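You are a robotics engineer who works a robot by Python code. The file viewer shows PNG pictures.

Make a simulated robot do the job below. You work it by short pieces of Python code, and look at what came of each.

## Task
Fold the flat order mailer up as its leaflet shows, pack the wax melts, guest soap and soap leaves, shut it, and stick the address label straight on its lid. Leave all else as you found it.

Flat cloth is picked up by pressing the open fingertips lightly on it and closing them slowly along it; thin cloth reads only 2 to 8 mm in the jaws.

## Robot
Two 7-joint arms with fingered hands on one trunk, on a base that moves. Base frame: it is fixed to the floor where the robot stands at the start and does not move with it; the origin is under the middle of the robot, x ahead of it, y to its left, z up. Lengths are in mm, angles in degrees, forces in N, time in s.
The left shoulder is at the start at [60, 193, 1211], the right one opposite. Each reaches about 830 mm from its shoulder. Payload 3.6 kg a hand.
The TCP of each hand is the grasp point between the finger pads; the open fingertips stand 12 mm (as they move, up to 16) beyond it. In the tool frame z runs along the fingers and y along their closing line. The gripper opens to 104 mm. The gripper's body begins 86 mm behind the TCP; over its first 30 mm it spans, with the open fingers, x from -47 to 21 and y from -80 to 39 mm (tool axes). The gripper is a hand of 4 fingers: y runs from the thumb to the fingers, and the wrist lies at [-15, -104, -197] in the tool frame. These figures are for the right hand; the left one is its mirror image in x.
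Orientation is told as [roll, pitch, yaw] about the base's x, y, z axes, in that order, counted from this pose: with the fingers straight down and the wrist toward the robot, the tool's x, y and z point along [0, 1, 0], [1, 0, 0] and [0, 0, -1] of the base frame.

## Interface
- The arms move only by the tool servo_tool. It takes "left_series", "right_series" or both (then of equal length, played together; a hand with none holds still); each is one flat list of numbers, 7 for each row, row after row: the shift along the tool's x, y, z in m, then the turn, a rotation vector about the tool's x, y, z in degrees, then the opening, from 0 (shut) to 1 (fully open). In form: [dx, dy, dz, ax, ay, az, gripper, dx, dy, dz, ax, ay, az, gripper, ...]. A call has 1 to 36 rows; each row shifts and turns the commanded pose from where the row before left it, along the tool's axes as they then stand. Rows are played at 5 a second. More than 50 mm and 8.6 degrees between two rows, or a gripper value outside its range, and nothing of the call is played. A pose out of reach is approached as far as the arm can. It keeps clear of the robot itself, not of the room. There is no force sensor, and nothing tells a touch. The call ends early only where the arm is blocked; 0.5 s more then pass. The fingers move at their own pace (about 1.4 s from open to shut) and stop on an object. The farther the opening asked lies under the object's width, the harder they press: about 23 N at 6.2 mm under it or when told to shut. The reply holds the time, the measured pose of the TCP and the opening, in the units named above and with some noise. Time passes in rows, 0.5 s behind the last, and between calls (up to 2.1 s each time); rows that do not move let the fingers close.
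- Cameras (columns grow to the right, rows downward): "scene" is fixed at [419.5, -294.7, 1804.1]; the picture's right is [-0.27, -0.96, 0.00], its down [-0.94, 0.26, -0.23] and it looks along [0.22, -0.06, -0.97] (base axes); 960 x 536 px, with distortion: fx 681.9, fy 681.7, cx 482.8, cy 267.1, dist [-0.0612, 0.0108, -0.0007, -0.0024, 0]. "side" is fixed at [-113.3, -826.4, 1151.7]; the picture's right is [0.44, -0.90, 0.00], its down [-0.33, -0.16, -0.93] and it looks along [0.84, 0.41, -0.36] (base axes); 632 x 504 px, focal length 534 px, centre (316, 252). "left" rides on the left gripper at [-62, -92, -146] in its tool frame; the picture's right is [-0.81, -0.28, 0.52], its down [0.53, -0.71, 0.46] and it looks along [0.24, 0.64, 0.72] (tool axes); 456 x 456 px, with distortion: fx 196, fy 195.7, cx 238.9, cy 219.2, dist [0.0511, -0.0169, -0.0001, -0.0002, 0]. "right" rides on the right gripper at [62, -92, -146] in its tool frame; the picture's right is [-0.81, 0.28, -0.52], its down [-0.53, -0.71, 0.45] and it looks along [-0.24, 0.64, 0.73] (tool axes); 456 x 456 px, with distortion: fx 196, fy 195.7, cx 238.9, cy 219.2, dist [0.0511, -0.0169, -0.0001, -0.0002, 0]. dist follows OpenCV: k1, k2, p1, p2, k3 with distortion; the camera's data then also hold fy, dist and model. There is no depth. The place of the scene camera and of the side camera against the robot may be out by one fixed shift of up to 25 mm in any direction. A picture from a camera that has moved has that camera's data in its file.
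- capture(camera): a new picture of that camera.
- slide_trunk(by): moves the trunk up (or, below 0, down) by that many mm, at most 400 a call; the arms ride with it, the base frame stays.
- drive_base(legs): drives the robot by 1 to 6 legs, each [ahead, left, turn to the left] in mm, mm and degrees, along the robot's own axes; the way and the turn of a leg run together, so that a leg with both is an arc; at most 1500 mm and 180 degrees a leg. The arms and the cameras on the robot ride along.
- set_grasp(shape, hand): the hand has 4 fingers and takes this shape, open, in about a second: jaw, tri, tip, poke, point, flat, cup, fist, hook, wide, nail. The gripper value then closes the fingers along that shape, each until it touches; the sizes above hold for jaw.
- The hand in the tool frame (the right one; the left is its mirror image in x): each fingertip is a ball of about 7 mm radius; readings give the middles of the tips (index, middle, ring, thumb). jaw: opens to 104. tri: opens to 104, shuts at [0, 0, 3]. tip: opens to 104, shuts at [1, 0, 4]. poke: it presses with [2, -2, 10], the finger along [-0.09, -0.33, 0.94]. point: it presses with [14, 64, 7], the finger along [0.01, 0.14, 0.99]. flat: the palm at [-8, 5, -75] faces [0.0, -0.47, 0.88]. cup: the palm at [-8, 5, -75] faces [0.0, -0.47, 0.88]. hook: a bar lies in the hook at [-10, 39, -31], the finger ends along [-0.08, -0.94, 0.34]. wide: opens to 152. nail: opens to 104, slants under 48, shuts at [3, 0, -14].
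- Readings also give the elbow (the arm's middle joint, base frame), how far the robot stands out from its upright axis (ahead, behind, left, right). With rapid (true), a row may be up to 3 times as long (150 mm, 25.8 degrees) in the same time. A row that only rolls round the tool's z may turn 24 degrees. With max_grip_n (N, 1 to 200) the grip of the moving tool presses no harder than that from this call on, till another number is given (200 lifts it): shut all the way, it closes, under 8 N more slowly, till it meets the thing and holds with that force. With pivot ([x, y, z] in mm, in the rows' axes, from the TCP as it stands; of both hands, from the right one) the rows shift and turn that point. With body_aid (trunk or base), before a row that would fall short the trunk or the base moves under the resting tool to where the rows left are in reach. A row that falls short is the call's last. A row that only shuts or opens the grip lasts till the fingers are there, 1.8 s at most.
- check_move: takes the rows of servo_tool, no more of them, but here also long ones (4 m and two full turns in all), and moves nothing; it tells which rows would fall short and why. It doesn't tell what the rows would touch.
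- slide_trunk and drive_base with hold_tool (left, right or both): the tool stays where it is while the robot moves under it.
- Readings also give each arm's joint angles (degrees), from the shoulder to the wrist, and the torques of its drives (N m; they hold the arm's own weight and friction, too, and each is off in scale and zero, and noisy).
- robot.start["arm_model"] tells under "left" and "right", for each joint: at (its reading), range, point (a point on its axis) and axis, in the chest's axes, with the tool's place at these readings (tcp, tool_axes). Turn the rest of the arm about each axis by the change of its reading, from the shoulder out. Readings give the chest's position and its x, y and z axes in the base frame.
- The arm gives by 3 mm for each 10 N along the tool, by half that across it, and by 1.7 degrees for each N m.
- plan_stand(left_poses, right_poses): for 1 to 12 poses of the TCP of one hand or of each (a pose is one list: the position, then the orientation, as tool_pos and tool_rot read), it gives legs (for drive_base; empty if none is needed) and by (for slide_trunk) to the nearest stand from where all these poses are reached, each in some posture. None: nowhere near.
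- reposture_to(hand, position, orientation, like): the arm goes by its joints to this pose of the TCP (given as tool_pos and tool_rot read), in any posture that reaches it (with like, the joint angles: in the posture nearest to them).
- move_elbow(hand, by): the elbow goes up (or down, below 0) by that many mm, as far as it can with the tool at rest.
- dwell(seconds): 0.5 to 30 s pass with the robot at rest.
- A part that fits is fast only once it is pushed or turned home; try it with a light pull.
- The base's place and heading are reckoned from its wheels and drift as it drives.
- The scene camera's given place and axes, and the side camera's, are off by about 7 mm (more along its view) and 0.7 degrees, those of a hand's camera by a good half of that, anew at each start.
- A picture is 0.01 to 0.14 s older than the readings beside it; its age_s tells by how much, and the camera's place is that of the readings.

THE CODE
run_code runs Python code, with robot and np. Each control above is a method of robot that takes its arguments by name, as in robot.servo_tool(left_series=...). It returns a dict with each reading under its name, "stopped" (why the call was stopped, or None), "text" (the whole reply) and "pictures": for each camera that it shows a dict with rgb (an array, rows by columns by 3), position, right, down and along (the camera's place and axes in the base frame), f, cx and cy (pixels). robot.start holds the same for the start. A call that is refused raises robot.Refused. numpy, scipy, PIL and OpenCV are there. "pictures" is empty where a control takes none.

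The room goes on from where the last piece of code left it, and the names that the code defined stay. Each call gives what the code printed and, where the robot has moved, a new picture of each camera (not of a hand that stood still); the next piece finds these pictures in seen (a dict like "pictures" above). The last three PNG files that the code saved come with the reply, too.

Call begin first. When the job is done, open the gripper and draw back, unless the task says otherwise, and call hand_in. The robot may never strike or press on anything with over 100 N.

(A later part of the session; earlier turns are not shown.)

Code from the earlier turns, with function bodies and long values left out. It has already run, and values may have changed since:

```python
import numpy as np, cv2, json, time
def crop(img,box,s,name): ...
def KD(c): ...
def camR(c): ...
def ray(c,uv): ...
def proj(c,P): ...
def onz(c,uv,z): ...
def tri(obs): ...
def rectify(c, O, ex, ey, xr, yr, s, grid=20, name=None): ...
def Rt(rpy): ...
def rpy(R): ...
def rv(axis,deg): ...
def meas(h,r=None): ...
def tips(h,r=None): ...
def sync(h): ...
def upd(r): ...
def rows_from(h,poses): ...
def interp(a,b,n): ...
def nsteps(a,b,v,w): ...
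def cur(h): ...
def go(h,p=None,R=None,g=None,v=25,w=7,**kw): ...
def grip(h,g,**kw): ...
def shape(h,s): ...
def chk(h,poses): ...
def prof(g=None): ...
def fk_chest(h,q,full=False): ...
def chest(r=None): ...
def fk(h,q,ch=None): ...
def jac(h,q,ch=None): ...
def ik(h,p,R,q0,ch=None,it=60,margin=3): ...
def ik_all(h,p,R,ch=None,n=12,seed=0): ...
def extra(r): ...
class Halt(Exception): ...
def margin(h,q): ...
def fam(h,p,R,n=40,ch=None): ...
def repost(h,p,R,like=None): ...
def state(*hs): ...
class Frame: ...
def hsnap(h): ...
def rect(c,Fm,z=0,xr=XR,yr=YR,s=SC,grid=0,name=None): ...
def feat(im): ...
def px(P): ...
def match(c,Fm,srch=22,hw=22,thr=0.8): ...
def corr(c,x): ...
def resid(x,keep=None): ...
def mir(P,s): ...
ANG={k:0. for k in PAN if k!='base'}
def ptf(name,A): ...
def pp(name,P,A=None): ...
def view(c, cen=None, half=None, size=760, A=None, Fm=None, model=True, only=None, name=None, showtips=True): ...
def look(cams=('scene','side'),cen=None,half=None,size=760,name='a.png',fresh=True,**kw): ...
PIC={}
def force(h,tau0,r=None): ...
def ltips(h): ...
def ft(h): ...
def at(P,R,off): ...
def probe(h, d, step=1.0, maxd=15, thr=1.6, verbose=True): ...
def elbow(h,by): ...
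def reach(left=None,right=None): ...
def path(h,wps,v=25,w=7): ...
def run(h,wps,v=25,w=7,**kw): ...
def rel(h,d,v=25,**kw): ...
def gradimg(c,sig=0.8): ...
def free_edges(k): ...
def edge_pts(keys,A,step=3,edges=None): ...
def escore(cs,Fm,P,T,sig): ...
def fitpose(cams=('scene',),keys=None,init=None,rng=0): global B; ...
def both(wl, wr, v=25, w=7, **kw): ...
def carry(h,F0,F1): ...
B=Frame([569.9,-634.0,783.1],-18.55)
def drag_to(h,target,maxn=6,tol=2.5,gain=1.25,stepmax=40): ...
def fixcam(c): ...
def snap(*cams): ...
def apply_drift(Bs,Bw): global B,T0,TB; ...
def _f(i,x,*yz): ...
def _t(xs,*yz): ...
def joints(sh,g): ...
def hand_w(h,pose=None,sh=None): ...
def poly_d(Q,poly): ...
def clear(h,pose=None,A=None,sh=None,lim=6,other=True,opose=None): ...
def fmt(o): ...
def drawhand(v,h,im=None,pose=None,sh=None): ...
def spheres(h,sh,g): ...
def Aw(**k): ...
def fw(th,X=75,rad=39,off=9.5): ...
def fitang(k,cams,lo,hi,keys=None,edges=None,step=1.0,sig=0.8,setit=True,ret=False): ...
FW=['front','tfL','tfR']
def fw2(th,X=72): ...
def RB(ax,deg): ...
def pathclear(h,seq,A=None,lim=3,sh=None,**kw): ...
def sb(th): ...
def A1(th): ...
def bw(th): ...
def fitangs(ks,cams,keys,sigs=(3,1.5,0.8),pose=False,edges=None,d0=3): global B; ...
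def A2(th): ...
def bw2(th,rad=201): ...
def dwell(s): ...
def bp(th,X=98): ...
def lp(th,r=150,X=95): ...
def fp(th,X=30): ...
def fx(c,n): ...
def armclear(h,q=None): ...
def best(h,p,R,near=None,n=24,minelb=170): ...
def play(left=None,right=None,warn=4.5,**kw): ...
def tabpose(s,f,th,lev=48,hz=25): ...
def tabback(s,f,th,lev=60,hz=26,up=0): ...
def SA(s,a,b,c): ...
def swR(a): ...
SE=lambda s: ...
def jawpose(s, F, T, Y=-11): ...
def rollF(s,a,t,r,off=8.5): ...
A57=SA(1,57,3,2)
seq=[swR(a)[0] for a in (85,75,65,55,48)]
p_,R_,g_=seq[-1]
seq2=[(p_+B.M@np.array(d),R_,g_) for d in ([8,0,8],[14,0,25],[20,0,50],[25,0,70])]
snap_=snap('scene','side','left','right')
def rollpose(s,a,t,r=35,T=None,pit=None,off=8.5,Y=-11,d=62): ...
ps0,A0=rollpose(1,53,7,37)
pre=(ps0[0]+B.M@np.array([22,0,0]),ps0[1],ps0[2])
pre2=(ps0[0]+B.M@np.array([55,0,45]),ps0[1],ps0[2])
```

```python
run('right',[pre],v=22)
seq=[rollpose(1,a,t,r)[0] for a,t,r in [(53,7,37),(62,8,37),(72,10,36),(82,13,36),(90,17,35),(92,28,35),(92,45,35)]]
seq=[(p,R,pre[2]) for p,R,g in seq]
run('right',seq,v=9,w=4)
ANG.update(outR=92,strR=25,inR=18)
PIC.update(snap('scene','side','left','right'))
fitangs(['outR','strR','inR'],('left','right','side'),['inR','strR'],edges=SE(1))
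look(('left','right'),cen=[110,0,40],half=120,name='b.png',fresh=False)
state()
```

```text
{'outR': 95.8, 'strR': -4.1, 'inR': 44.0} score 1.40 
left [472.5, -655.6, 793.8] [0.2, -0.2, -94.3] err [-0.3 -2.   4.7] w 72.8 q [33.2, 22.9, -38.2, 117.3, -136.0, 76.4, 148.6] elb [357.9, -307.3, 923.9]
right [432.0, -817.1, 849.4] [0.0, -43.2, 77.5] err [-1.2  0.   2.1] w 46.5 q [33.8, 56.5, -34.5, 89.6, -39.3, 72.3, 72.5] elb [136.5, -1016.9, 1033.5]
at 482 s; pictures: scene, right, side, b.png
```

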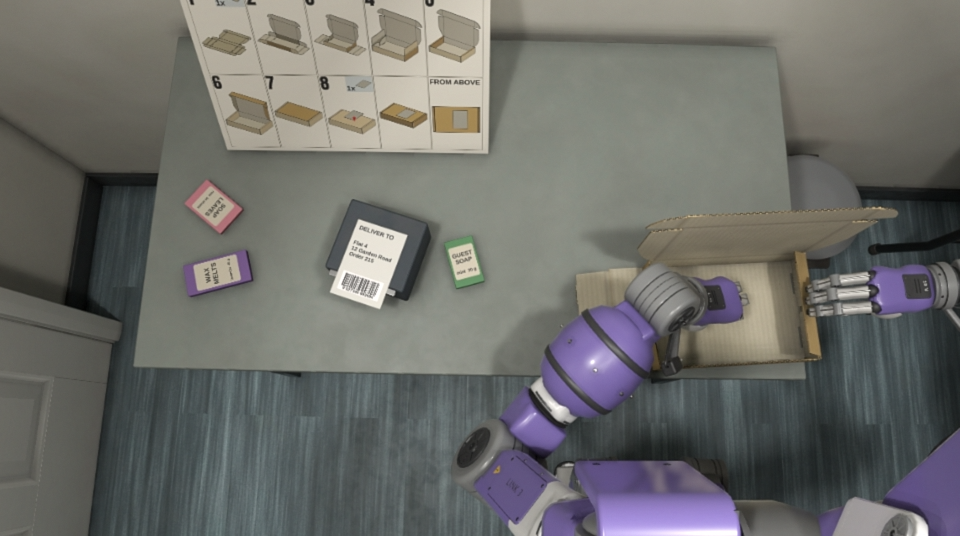

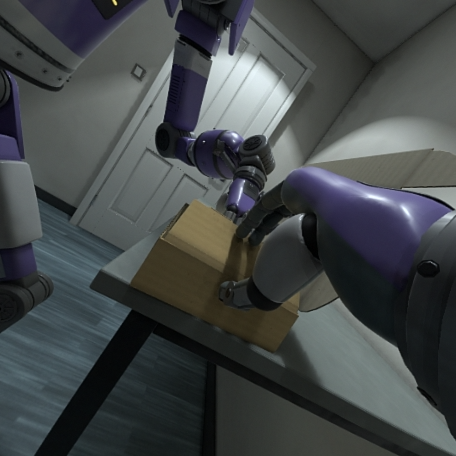

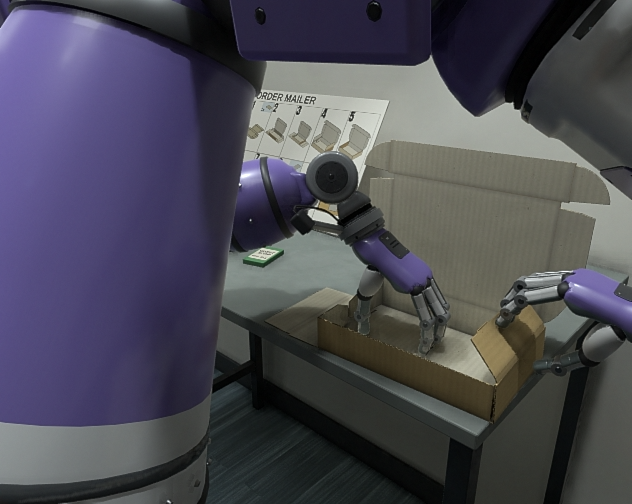

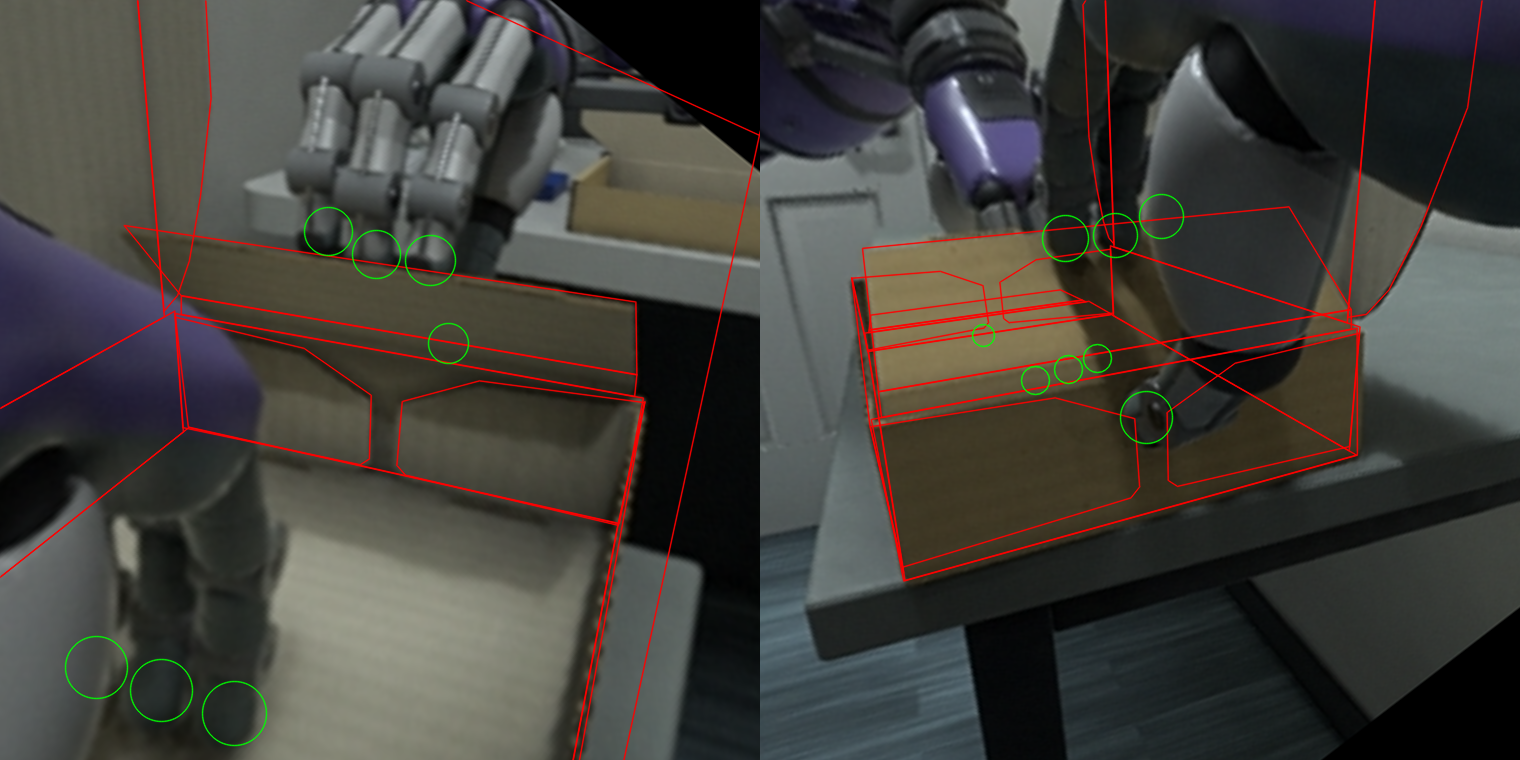

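```python
g0=pre[2]
seq=[rollpose(1,92,58,35)[0],rollpose(1,92,72,35)[0],rollpose(1,91,90,34,T=(134.5,27))[0]]
seq=[(p,R,g0) for p,R,g in seq]
run('right',seq,v=7,w=4)
s2=[rollpose(1,91,100,34,T=(133,26.5))[0],rollpose(1,91,112,34,T=(132,26))[0]]
print(g0,[round(x[2],3) for x in s2])
play(right=s2)
ANG.update(outR=91,strR=60,inR=50)
PIC.update(snap('scene','side','left','right'))
fitangs(['inR'],('left','right','side','scene'),['inR'])
look(('left','right'),cen=[110,0,30],half=120,name='b.png',fresh=False)
look(('side','scene'),cen=[110,-20,30],half=90,name='a.png',fresh=False,model=False)
state(); print(ltips('right'))
```

```text
0.4519230769230769 [0.417, 0.38]
{'inR': 48.0} score 1.27 
left [472.7, -655.1, 793.7] [0.2, -0.1, -94.3] err [-0.1 -1.5  4.6] w 71.8 q [33.3, 22.9, -38.2, 117.3, -136.0, 76.5, 148.6] elb [352.2, -306.2, 925.4]
right [434.9, -802.4, 822.7] [0.0, -20.1, 77.3] err [-1.6  0.   1.4] w 32.5 q [41.7, 61.5, -44.8, 104.9, -63.9, 56.2, 94.5] elb [144.9, -1032.9, 1059.1]
[[ 87.8 -18.7  43.7]
 [ 85.4  -1.7  44.6]
 [ 85.8  14.   47.9]
 [123.1 -12.6  31.3]]
at 485 s; pictures: scene, right, side, b.png, a.png
```

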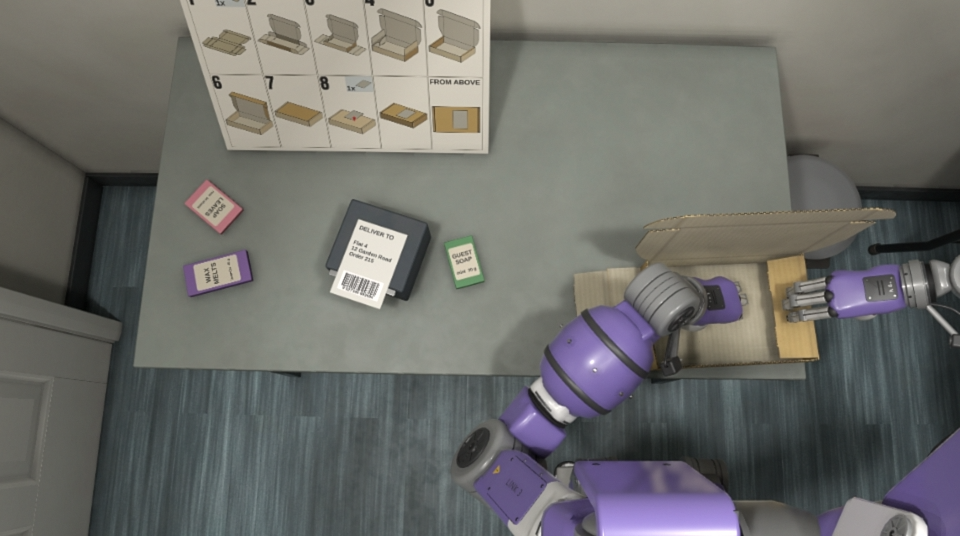

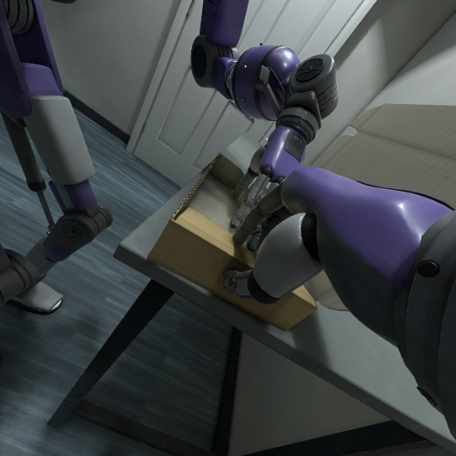

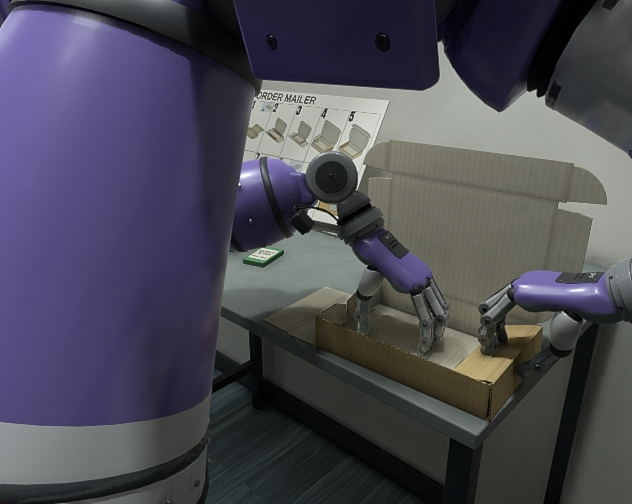

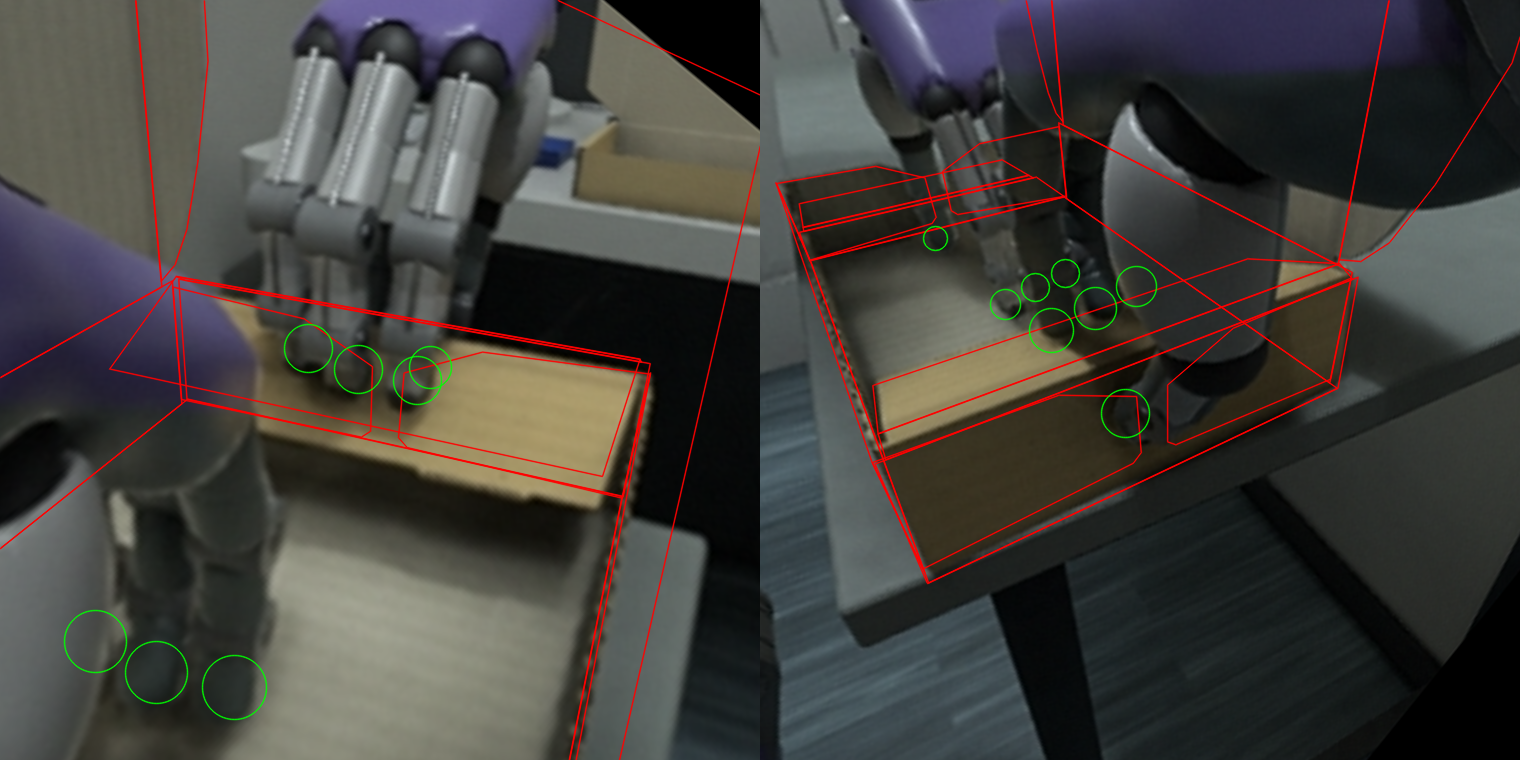

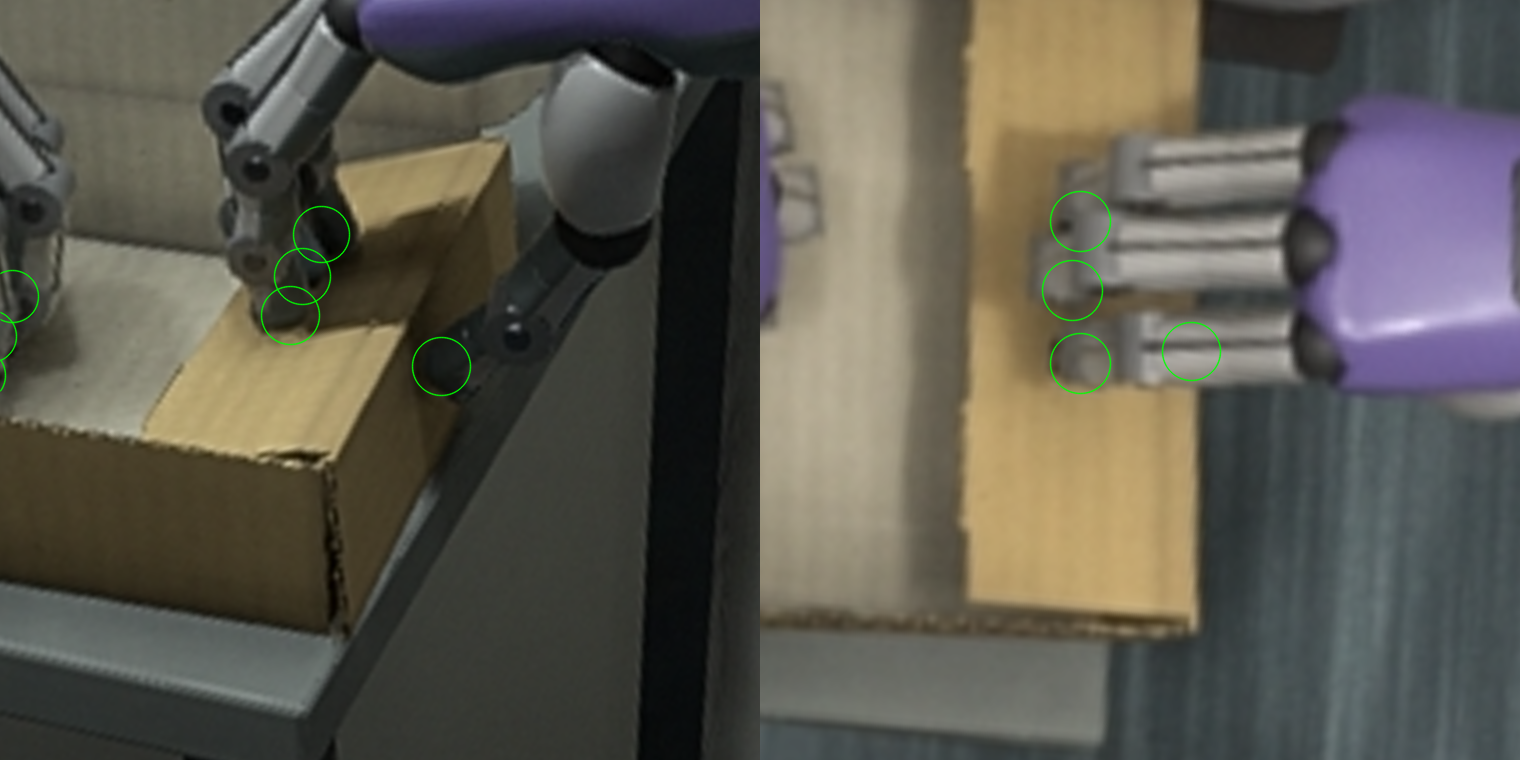

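```python
Bo=B
B=fitpose(('scene','side'),keys=FW+['lid','flap','dustR','earR','dustL','earL','inL'])
print(Bo.L(B.O),B.yaw-Bo.yaw)
ANG.update(outR=93,strR=40,inR=70)
fitangs(['outR','strR','inR'],('left','right','side','scene'),['inR','strR'],edges=SE(1))
look(('left','right'),cen=[110,0,30],half=120,name='b.png',fresh=False)
look(('side','scene'),cen=[30,0,30],half=180,name='a.png',fresh=False)
print(ltips('right'),ft('right'))
```

```text
pose shift [-3.2 -0.3] turn -0.31 score 0.75 Frame([470.9, -696.8, 783.1],-12.82) in T0 [ 90.8 -60.2   0. ]
[-3.2 -0.3  0. ] -0.3063500743437402
{'outR': 96.1, 'strR': 80.0, 'inR': 24.2} score 2.20 
[[ 91.1 -17.9  43.7]
 [ 88.6  -0.9  44.6]
 [ 88.8  14.8  47.9]
 [126.3 -11.6  31.3]] [[  6.2  20.1   3. ]
 [-10.8  22.7   3. ]
 [-26.5  23.6  -0.2]
 [  0.  -17.2   2.5]]
at 485 s; pictures: b.png, a.png
```

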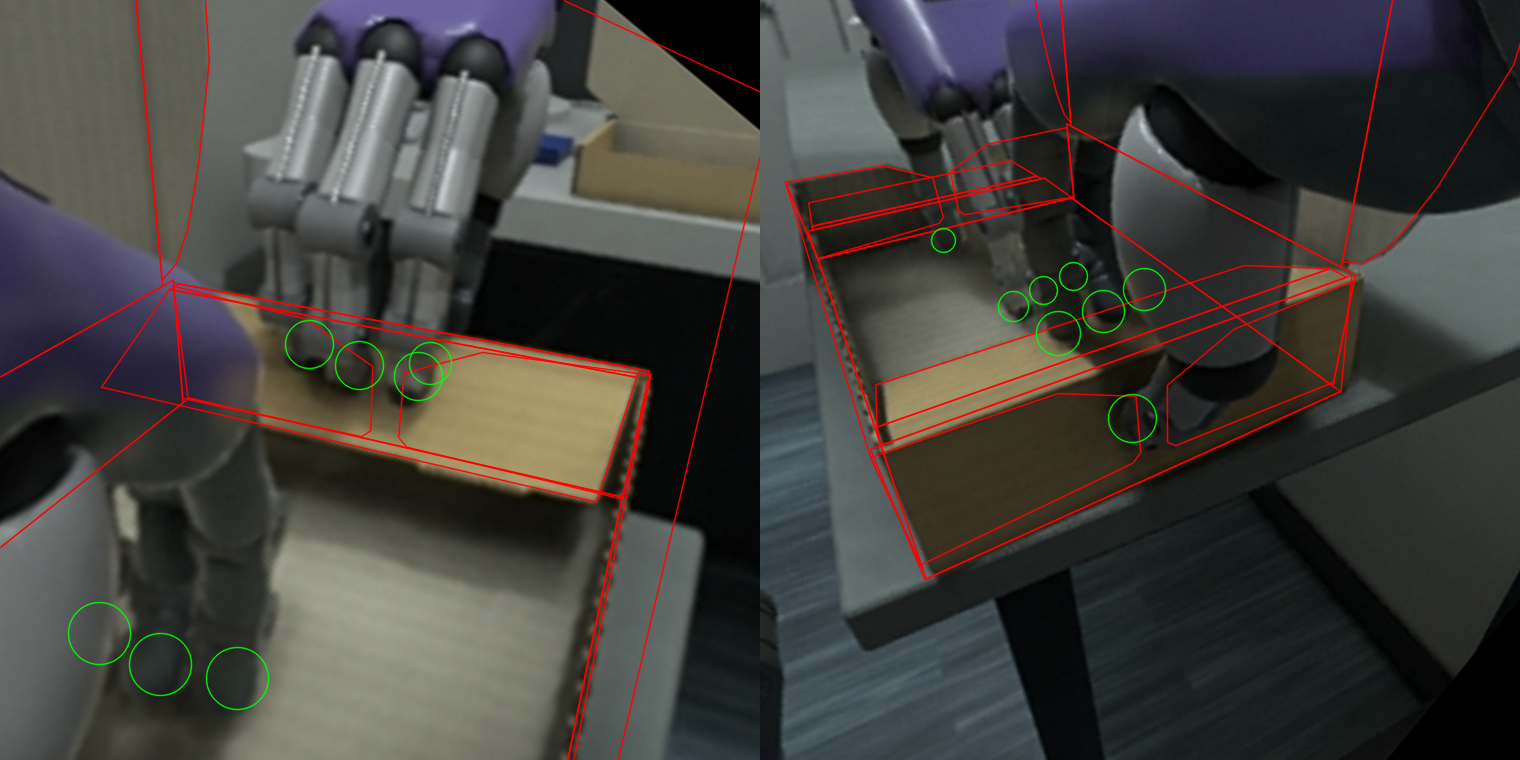

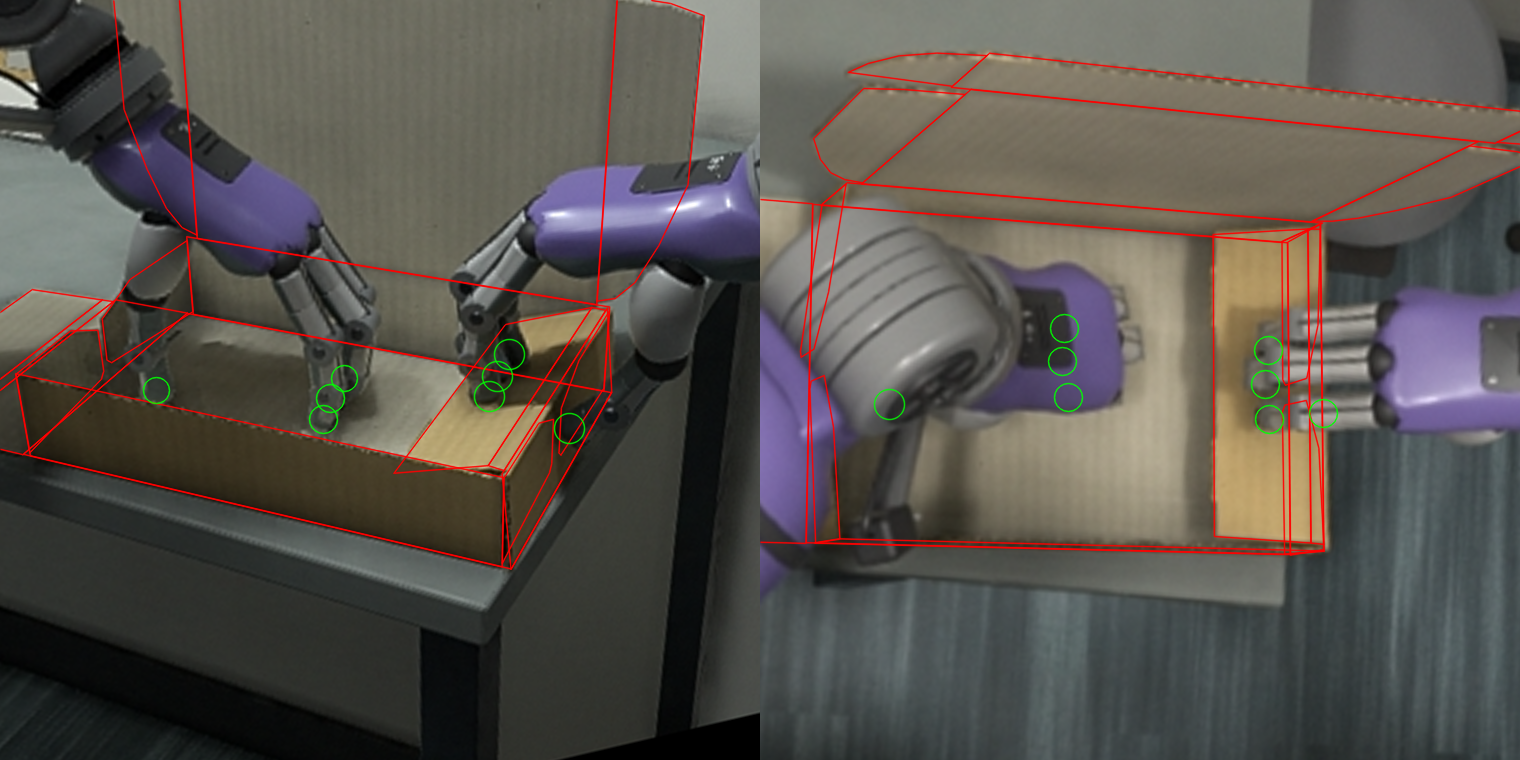

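```python
def jp2(s,F,T,off=(0,2.2,3),Y=-11):
    F=np.array(F,float);T=np.array(T,float)
    pit=-np.degrees(np.arctan2(F[1]-T[1],abs(T[0]-F[0]))); R=B.R(90*s,pit); M=(F+T)/2
    return (at([s*M[0],Y,M[1]],R,off),R,None)
run('right',[jp2(1,(89.8,36),(128,28.5)),jp2(1,(91.5,27.5),(130,25))],v=4,w=3)
PIC.update(snap('scene','side','left','right'))
ANG.update(outR=92,strR=85,inR=55)
fitangs(['outR','strR','inR'],('left','right','side','scene'),['inR','strR'],edges=SE(1))
look(('left','side'),cen=[105,-10,25],half=100,name='b.png',fresh=False)
state(); print(ltips('right'),ft('right'))
```

```text
{'outR': 96.4, 'strR': 84.6, 'inR': 60.5} score 1.47 
left [473.2, -652.7, 794.0] [0.3, -0.1, -94.3] err [0.4 0.9 4.9] w 72.8 q [33.2, 22.9, -38.1, 117.4, -136.0, 76.5, 148.7] elb [352.2, -306.2, 925.4]
right [435.3, -803.2, 814.1] [0.0, -3.9, 77.0] err [0.3 1.4 1.9] w 38.4 q [49.6, 61.4, -52.3, 113.5, -87.7, 56.4, 118.2] elb [162.7, -1039.6, 1065.4]
[[ 84.8 -17.3  28.9]
 [ 84.4  -0.7  28.8]
 [ 83.8  15.8  32.8]
 [138.3 -10.8  25.8]] [[  6.3  26.7   3.9]
 [-10.3  27.1   4.1]
 [-26.8  28.    0.1]
 [ -0.3 -26.9   3.4]]
at 487 s; pictures: scene, right, side, b.png
```

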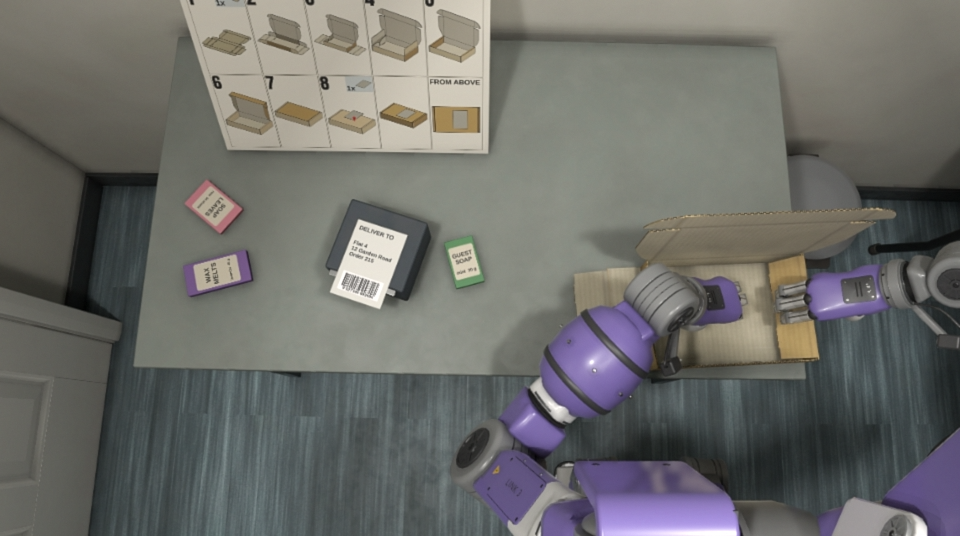

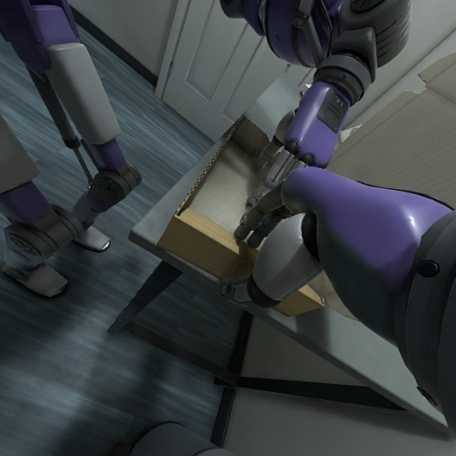

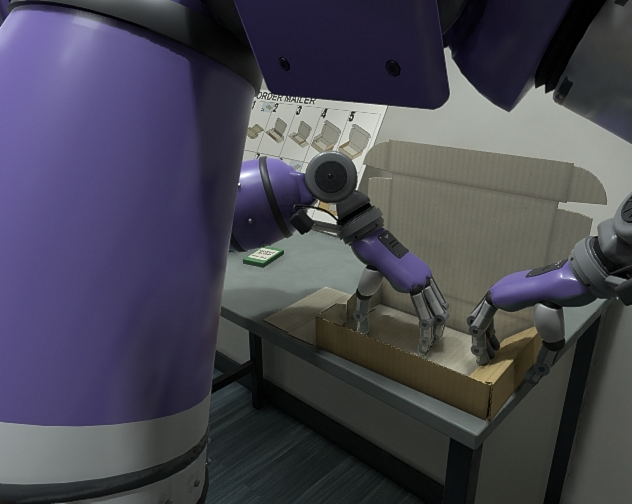

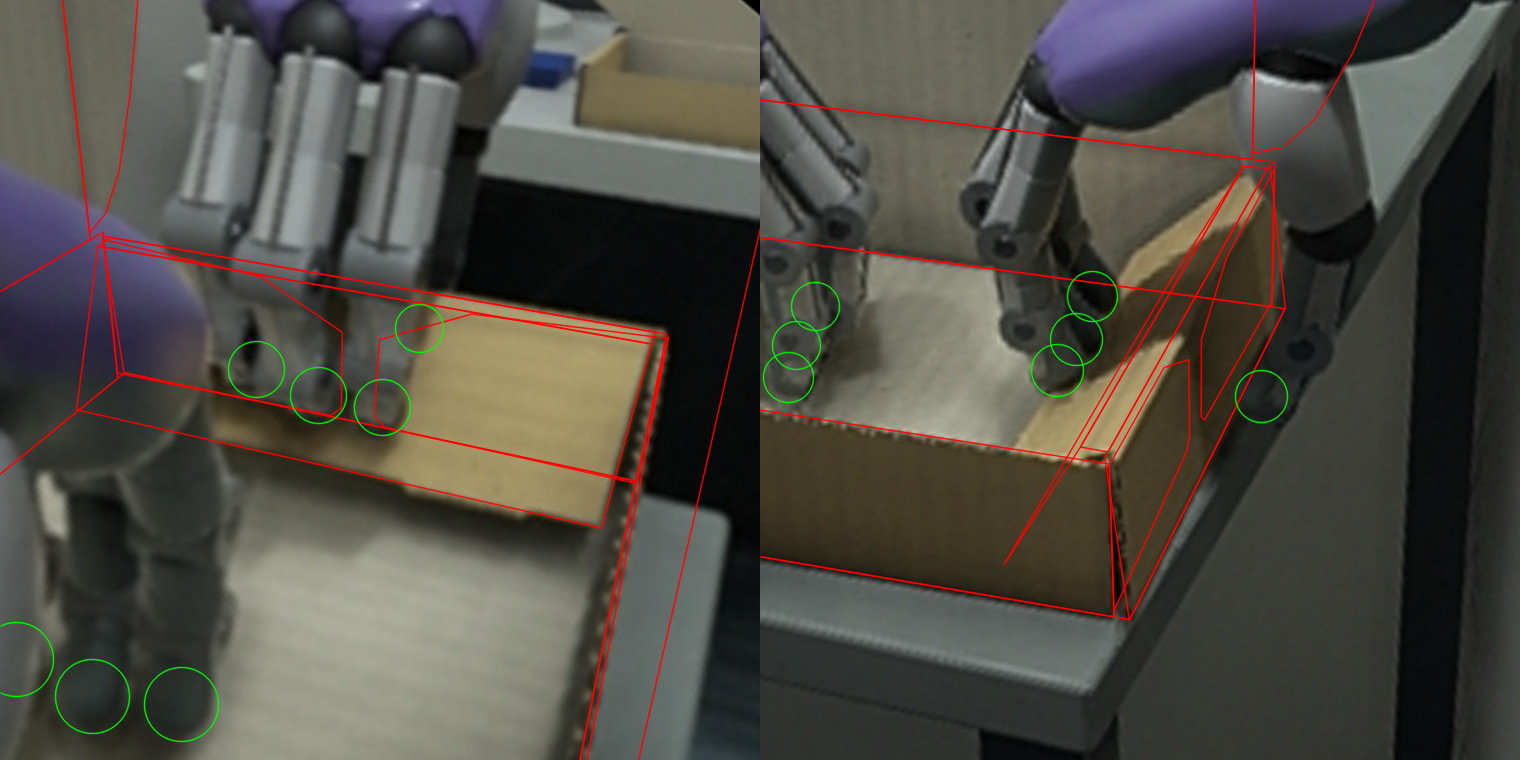

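```python
run('right',[(B.W([116,-11,25]),B.R(90,-1)),(B.W([119,-11,21]),B.R(90,0))],v=4,w=3)
print(ltips('right'))
r=grip('right',0.0,max_grip_n=15)
PIC.update(snap('scene','side','left','right'))
ANG.update(outR=90,strR=90,inR=88)
look(('left','side'),cen=[105,-10,25],half=100,name='b.png',fresh=False)
state(); print(ltips('right'),ft('right'))
```

```text
[[ 92.6 -18.8  18.3]
 [ 92.2  -2.2  18.1]
 [ 91.4  14.2  22.2]
 [146.2 -12.3  18.6]]
left [473.2, -653.6, 793.5] [0.2, -0.1, -94.3] err [ 0.4 -0.   4.4] w 73.0 q [33.2, 22.9, -38.2, 117.3, -136.0, 76.4, 148.6] elb [355.6, -308.4, 926.0]
right [433.6, -810.7, 804.7] [-0.1, 0.0, 77.2] err [-0.1 -0.4  0.6] w 25.2 q [50.5, 60.7, -53.7, 113.6, -92.4, 57.8, 121.2] elb [167.1, -1034.8, 1063.6]
[[ 96.9 -16.9  17.6]
 [ 95.8   0.2  18.7]
 [ 96.   15.7  21.4]
 [130.5 -11.1  19.2]] [[  5.9  22.5   4. ]
 [-11.2  23.6   2.9]
 [-26.8  23.4   0.2]
 [  0.1 -11.1   2.4]]
at 490 s; pictures: scene, right, side, b.png
```

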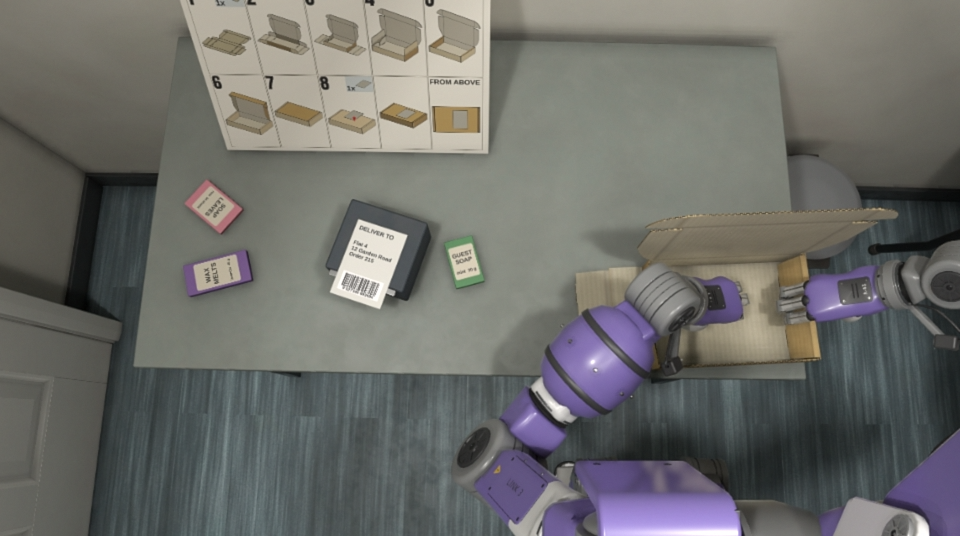

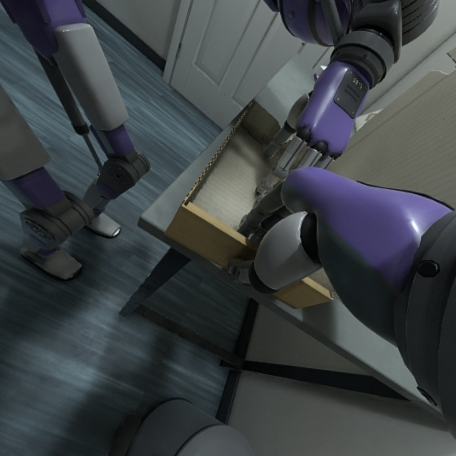

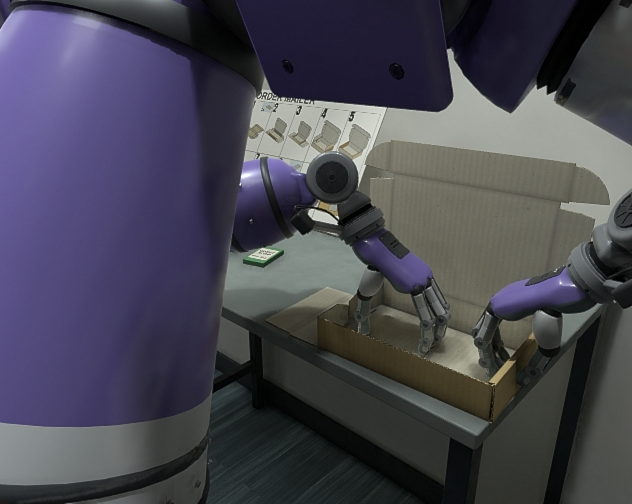

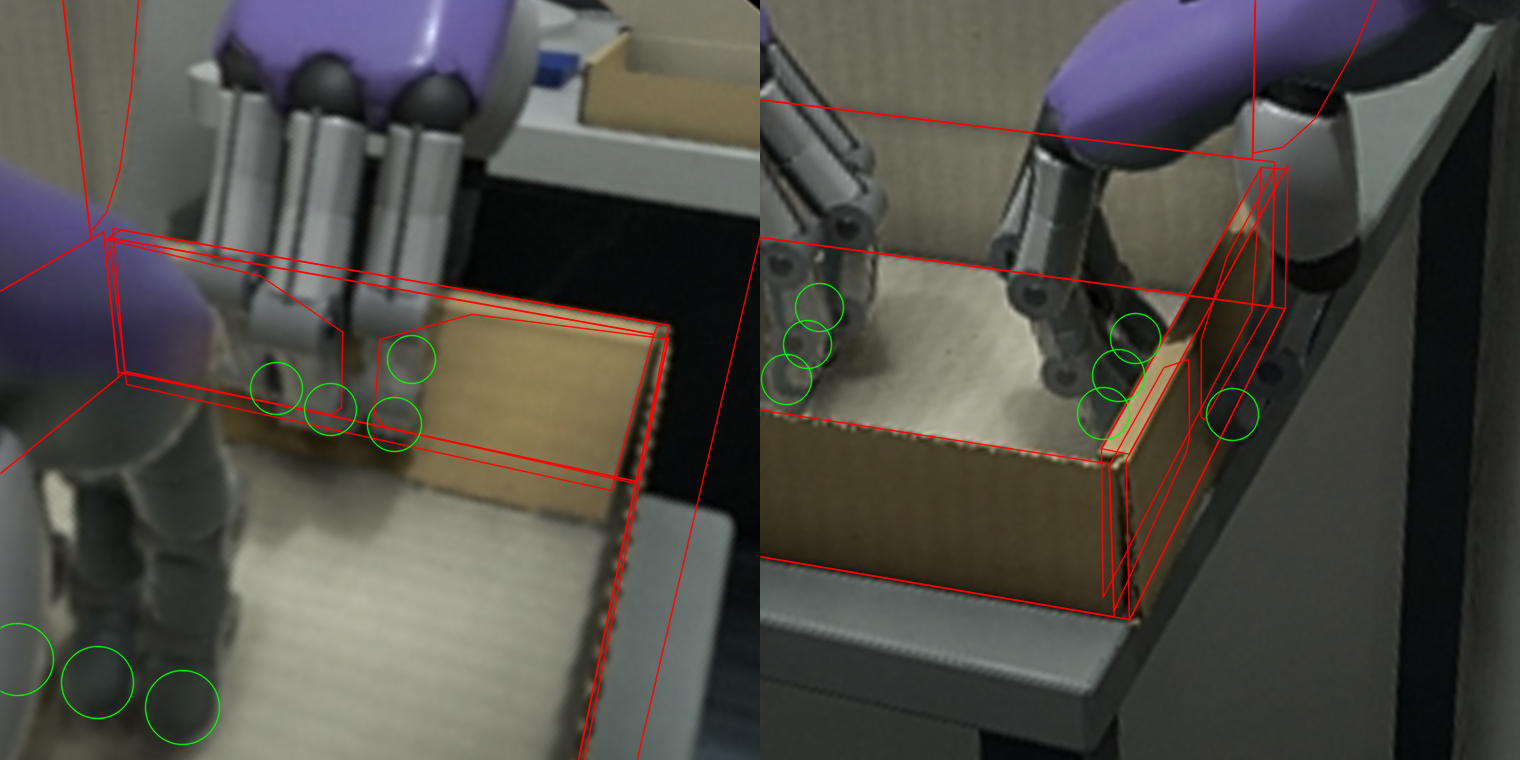

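```python
r=grip('right',0.0,max_grip_n=200)
dwell(1.0)
print(r['text'][:900])
PIC.update(snap('scene','side','left','right'))
look(('left','side'),cen=[105,-10,25],half=100,name='b.png',fresh=False)
state(); print(ltips('right'),ft('right'))
```

```text
time_s: 490.4
left_tool_pos: [474.5, -654.7, 793.5]
left_tool_rot: [0.3, -0.2, -94.3]
left_gripper_width: 71.3
left_shape: jaw
left_fingertips: [[-6.2, 43.4, 4.0], [10.9, 41.6, 4.5], [26.9, 44.5, 0.1], [-0.3, -45.8, 2.9]]
left_joint angles: [33.3, 22.9, -38.2, 117.3, -136.0, 76.4, 148.6]
left_joint torques: [3.85, 0.97, 0.56, 1.69, 0.11, 0.38, -0.08]
left_elbow: [356.6, -304.3, 926.1]
right_tool_pos: [431.6, -811.7, 803.7]
right_tool_rot: [-0.1, -0.1, 77.2]
right_gripper_width: 22.2
right_shape: jaw
right_fingertips: [[6.4, 20.0, 3.3], [-11.4, 20.0, 1.7], [-27.1, 18.4, -0.9], [0.6, -7.4, 1.8]]
right_joint angles: [50.4, 60.8, -53.7, 113.5, -92.3, 57.7, 121.0]
right_joint torques: [11.2, 7.85, 8.56, 5.77, 1.12, -0.71, 0.14]
right_elbow: [167.1, -1034.8, 1063.6]
right joints allow a turn about the tool's z of: [30.0, -250.0]
trunk travel left (down, up): [-442.0, 94.0]
robot x, y, heading:
left [474.6, -654.3, 793.5] [0.4, -0.2, -94.3] err [ 1.8 -0.7  4.4] w 71.4 q [33.2, 22.9, -38.1, 117.4, -136.0, 76.5, 148.7] elb [356.6, -304.3, 926.1]
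right [433.7, -810.0, 803.5] [-0.1, 0.0, 77.2] err [-0.   0.3 -0.6] w 18.0 q [50.4, 60.8, -53.7, 113.4, -92.4, 57.8, 121.0] elb [167.1, -1034.8, 1063.6]
[[102.7 -16.9  19.1]
 [102.2  -0.3  18.5]
 [102.   17.1  21.4]
 [120.9 -11.8  20.9]] [[  5.8  16.    1.3]
 [-10.8  16.5   1.9]
 [-28.2  16.7  -1. ]
 [  0.7  -2.2  -0.5]]
at 492 s; pictures: scene, right, side, b.png
```

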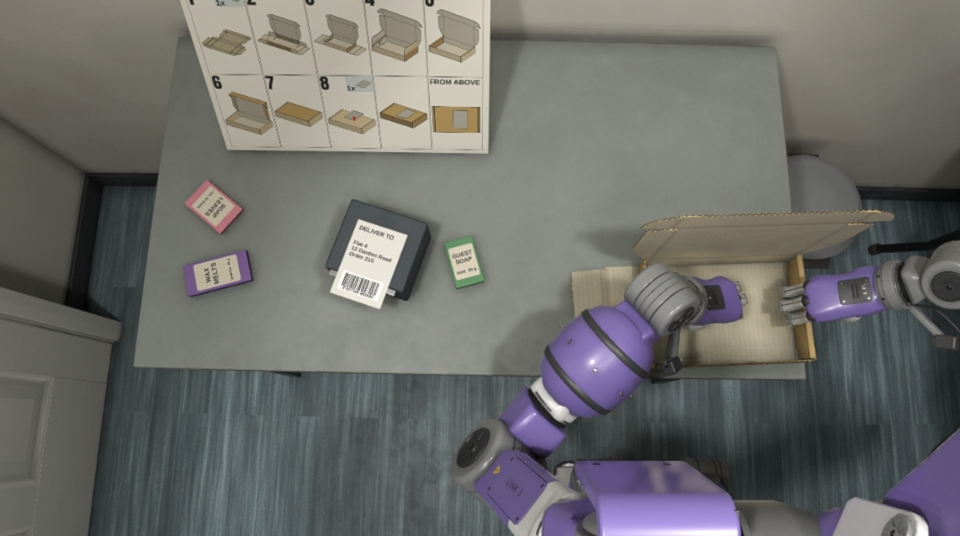

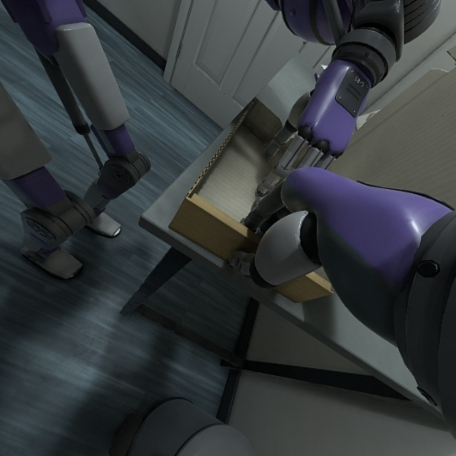

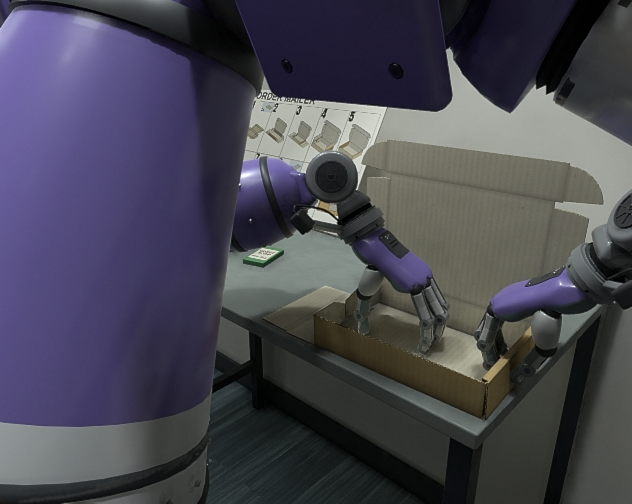

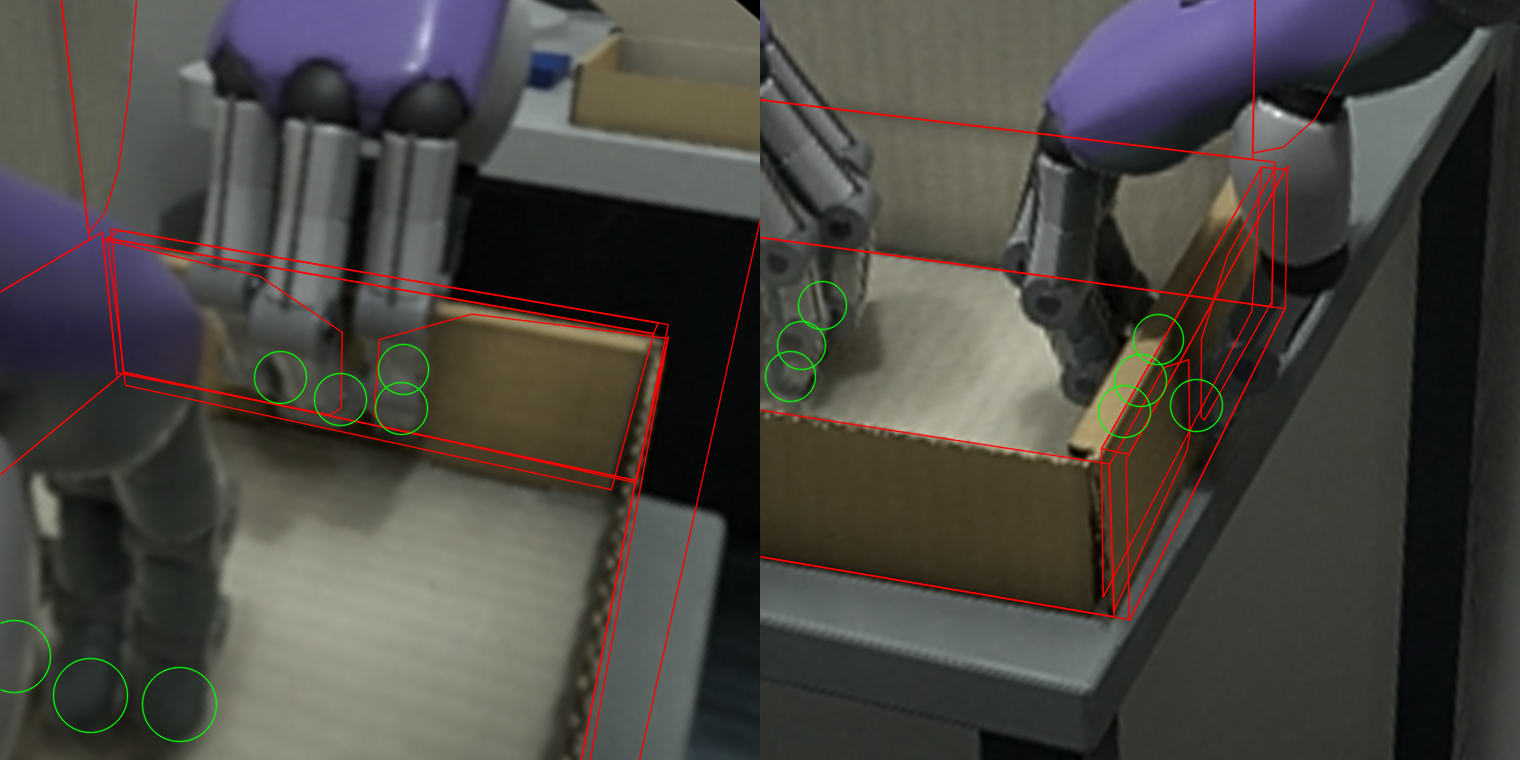

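```python
grip('right',0.45)
dwell(0.6)
PIC.update(snap('scene','side','left','right'))
Bo=B
B=fitpose(('scene','side'),keys=FW+['lid','flap','dustR','earR','dustL','earL','inL'])
ANG.update(outR=90,strR=90,inR=90)
look(('left','side'),cen=[105,-10,25],half=100,name='b.png',fresh=False)
look(('left','scene'),cen=[110,-30,15],half=60,name='a.png',fresh=False,model=False)
state(); print(ltips('right'),ft('right'))
```

```text
pose shift [-3.4 -0.3] turn -0.86 score 0.68 Frame([471.3, -693.4, 783.1],-13.67) in T0 [ 87.5 -61.1   0. ]
left [473.3, -654.0, 792.8] [0.4, -0.3, -94.3] err [ 0.5 -0.4  3.7] w 72.6 q [33.2, 23.0, -38.1, 117.4, -136.0, 76.4, 148.7] elb [353.5, -307.5, 923.5]
right [433.2, -808.3, 805.4] [0.0, -0.2, 77.2] err [-0.5  2.   1.3] w 47.7 q [50.5, 60.6, -53.7, 113.7, -92.4, 57.7, 121.3] elb [168.6, -1034.0, 1063.0]
[[ 89.7 -16.6  18.1]
 [ 91.1   0.8  18.4]
 [ 89.3  17.   22.5]
 [150.9  -9.3  20. ]] [[  6.3  31.1   4.3]
 [-11.1  29.4   4. ]
 [-27.3  31.   -0.1]
 [ -0.1 -30.2   2.2]]
at 494 s; pictures: scene, right, side, b.png, a.png
```

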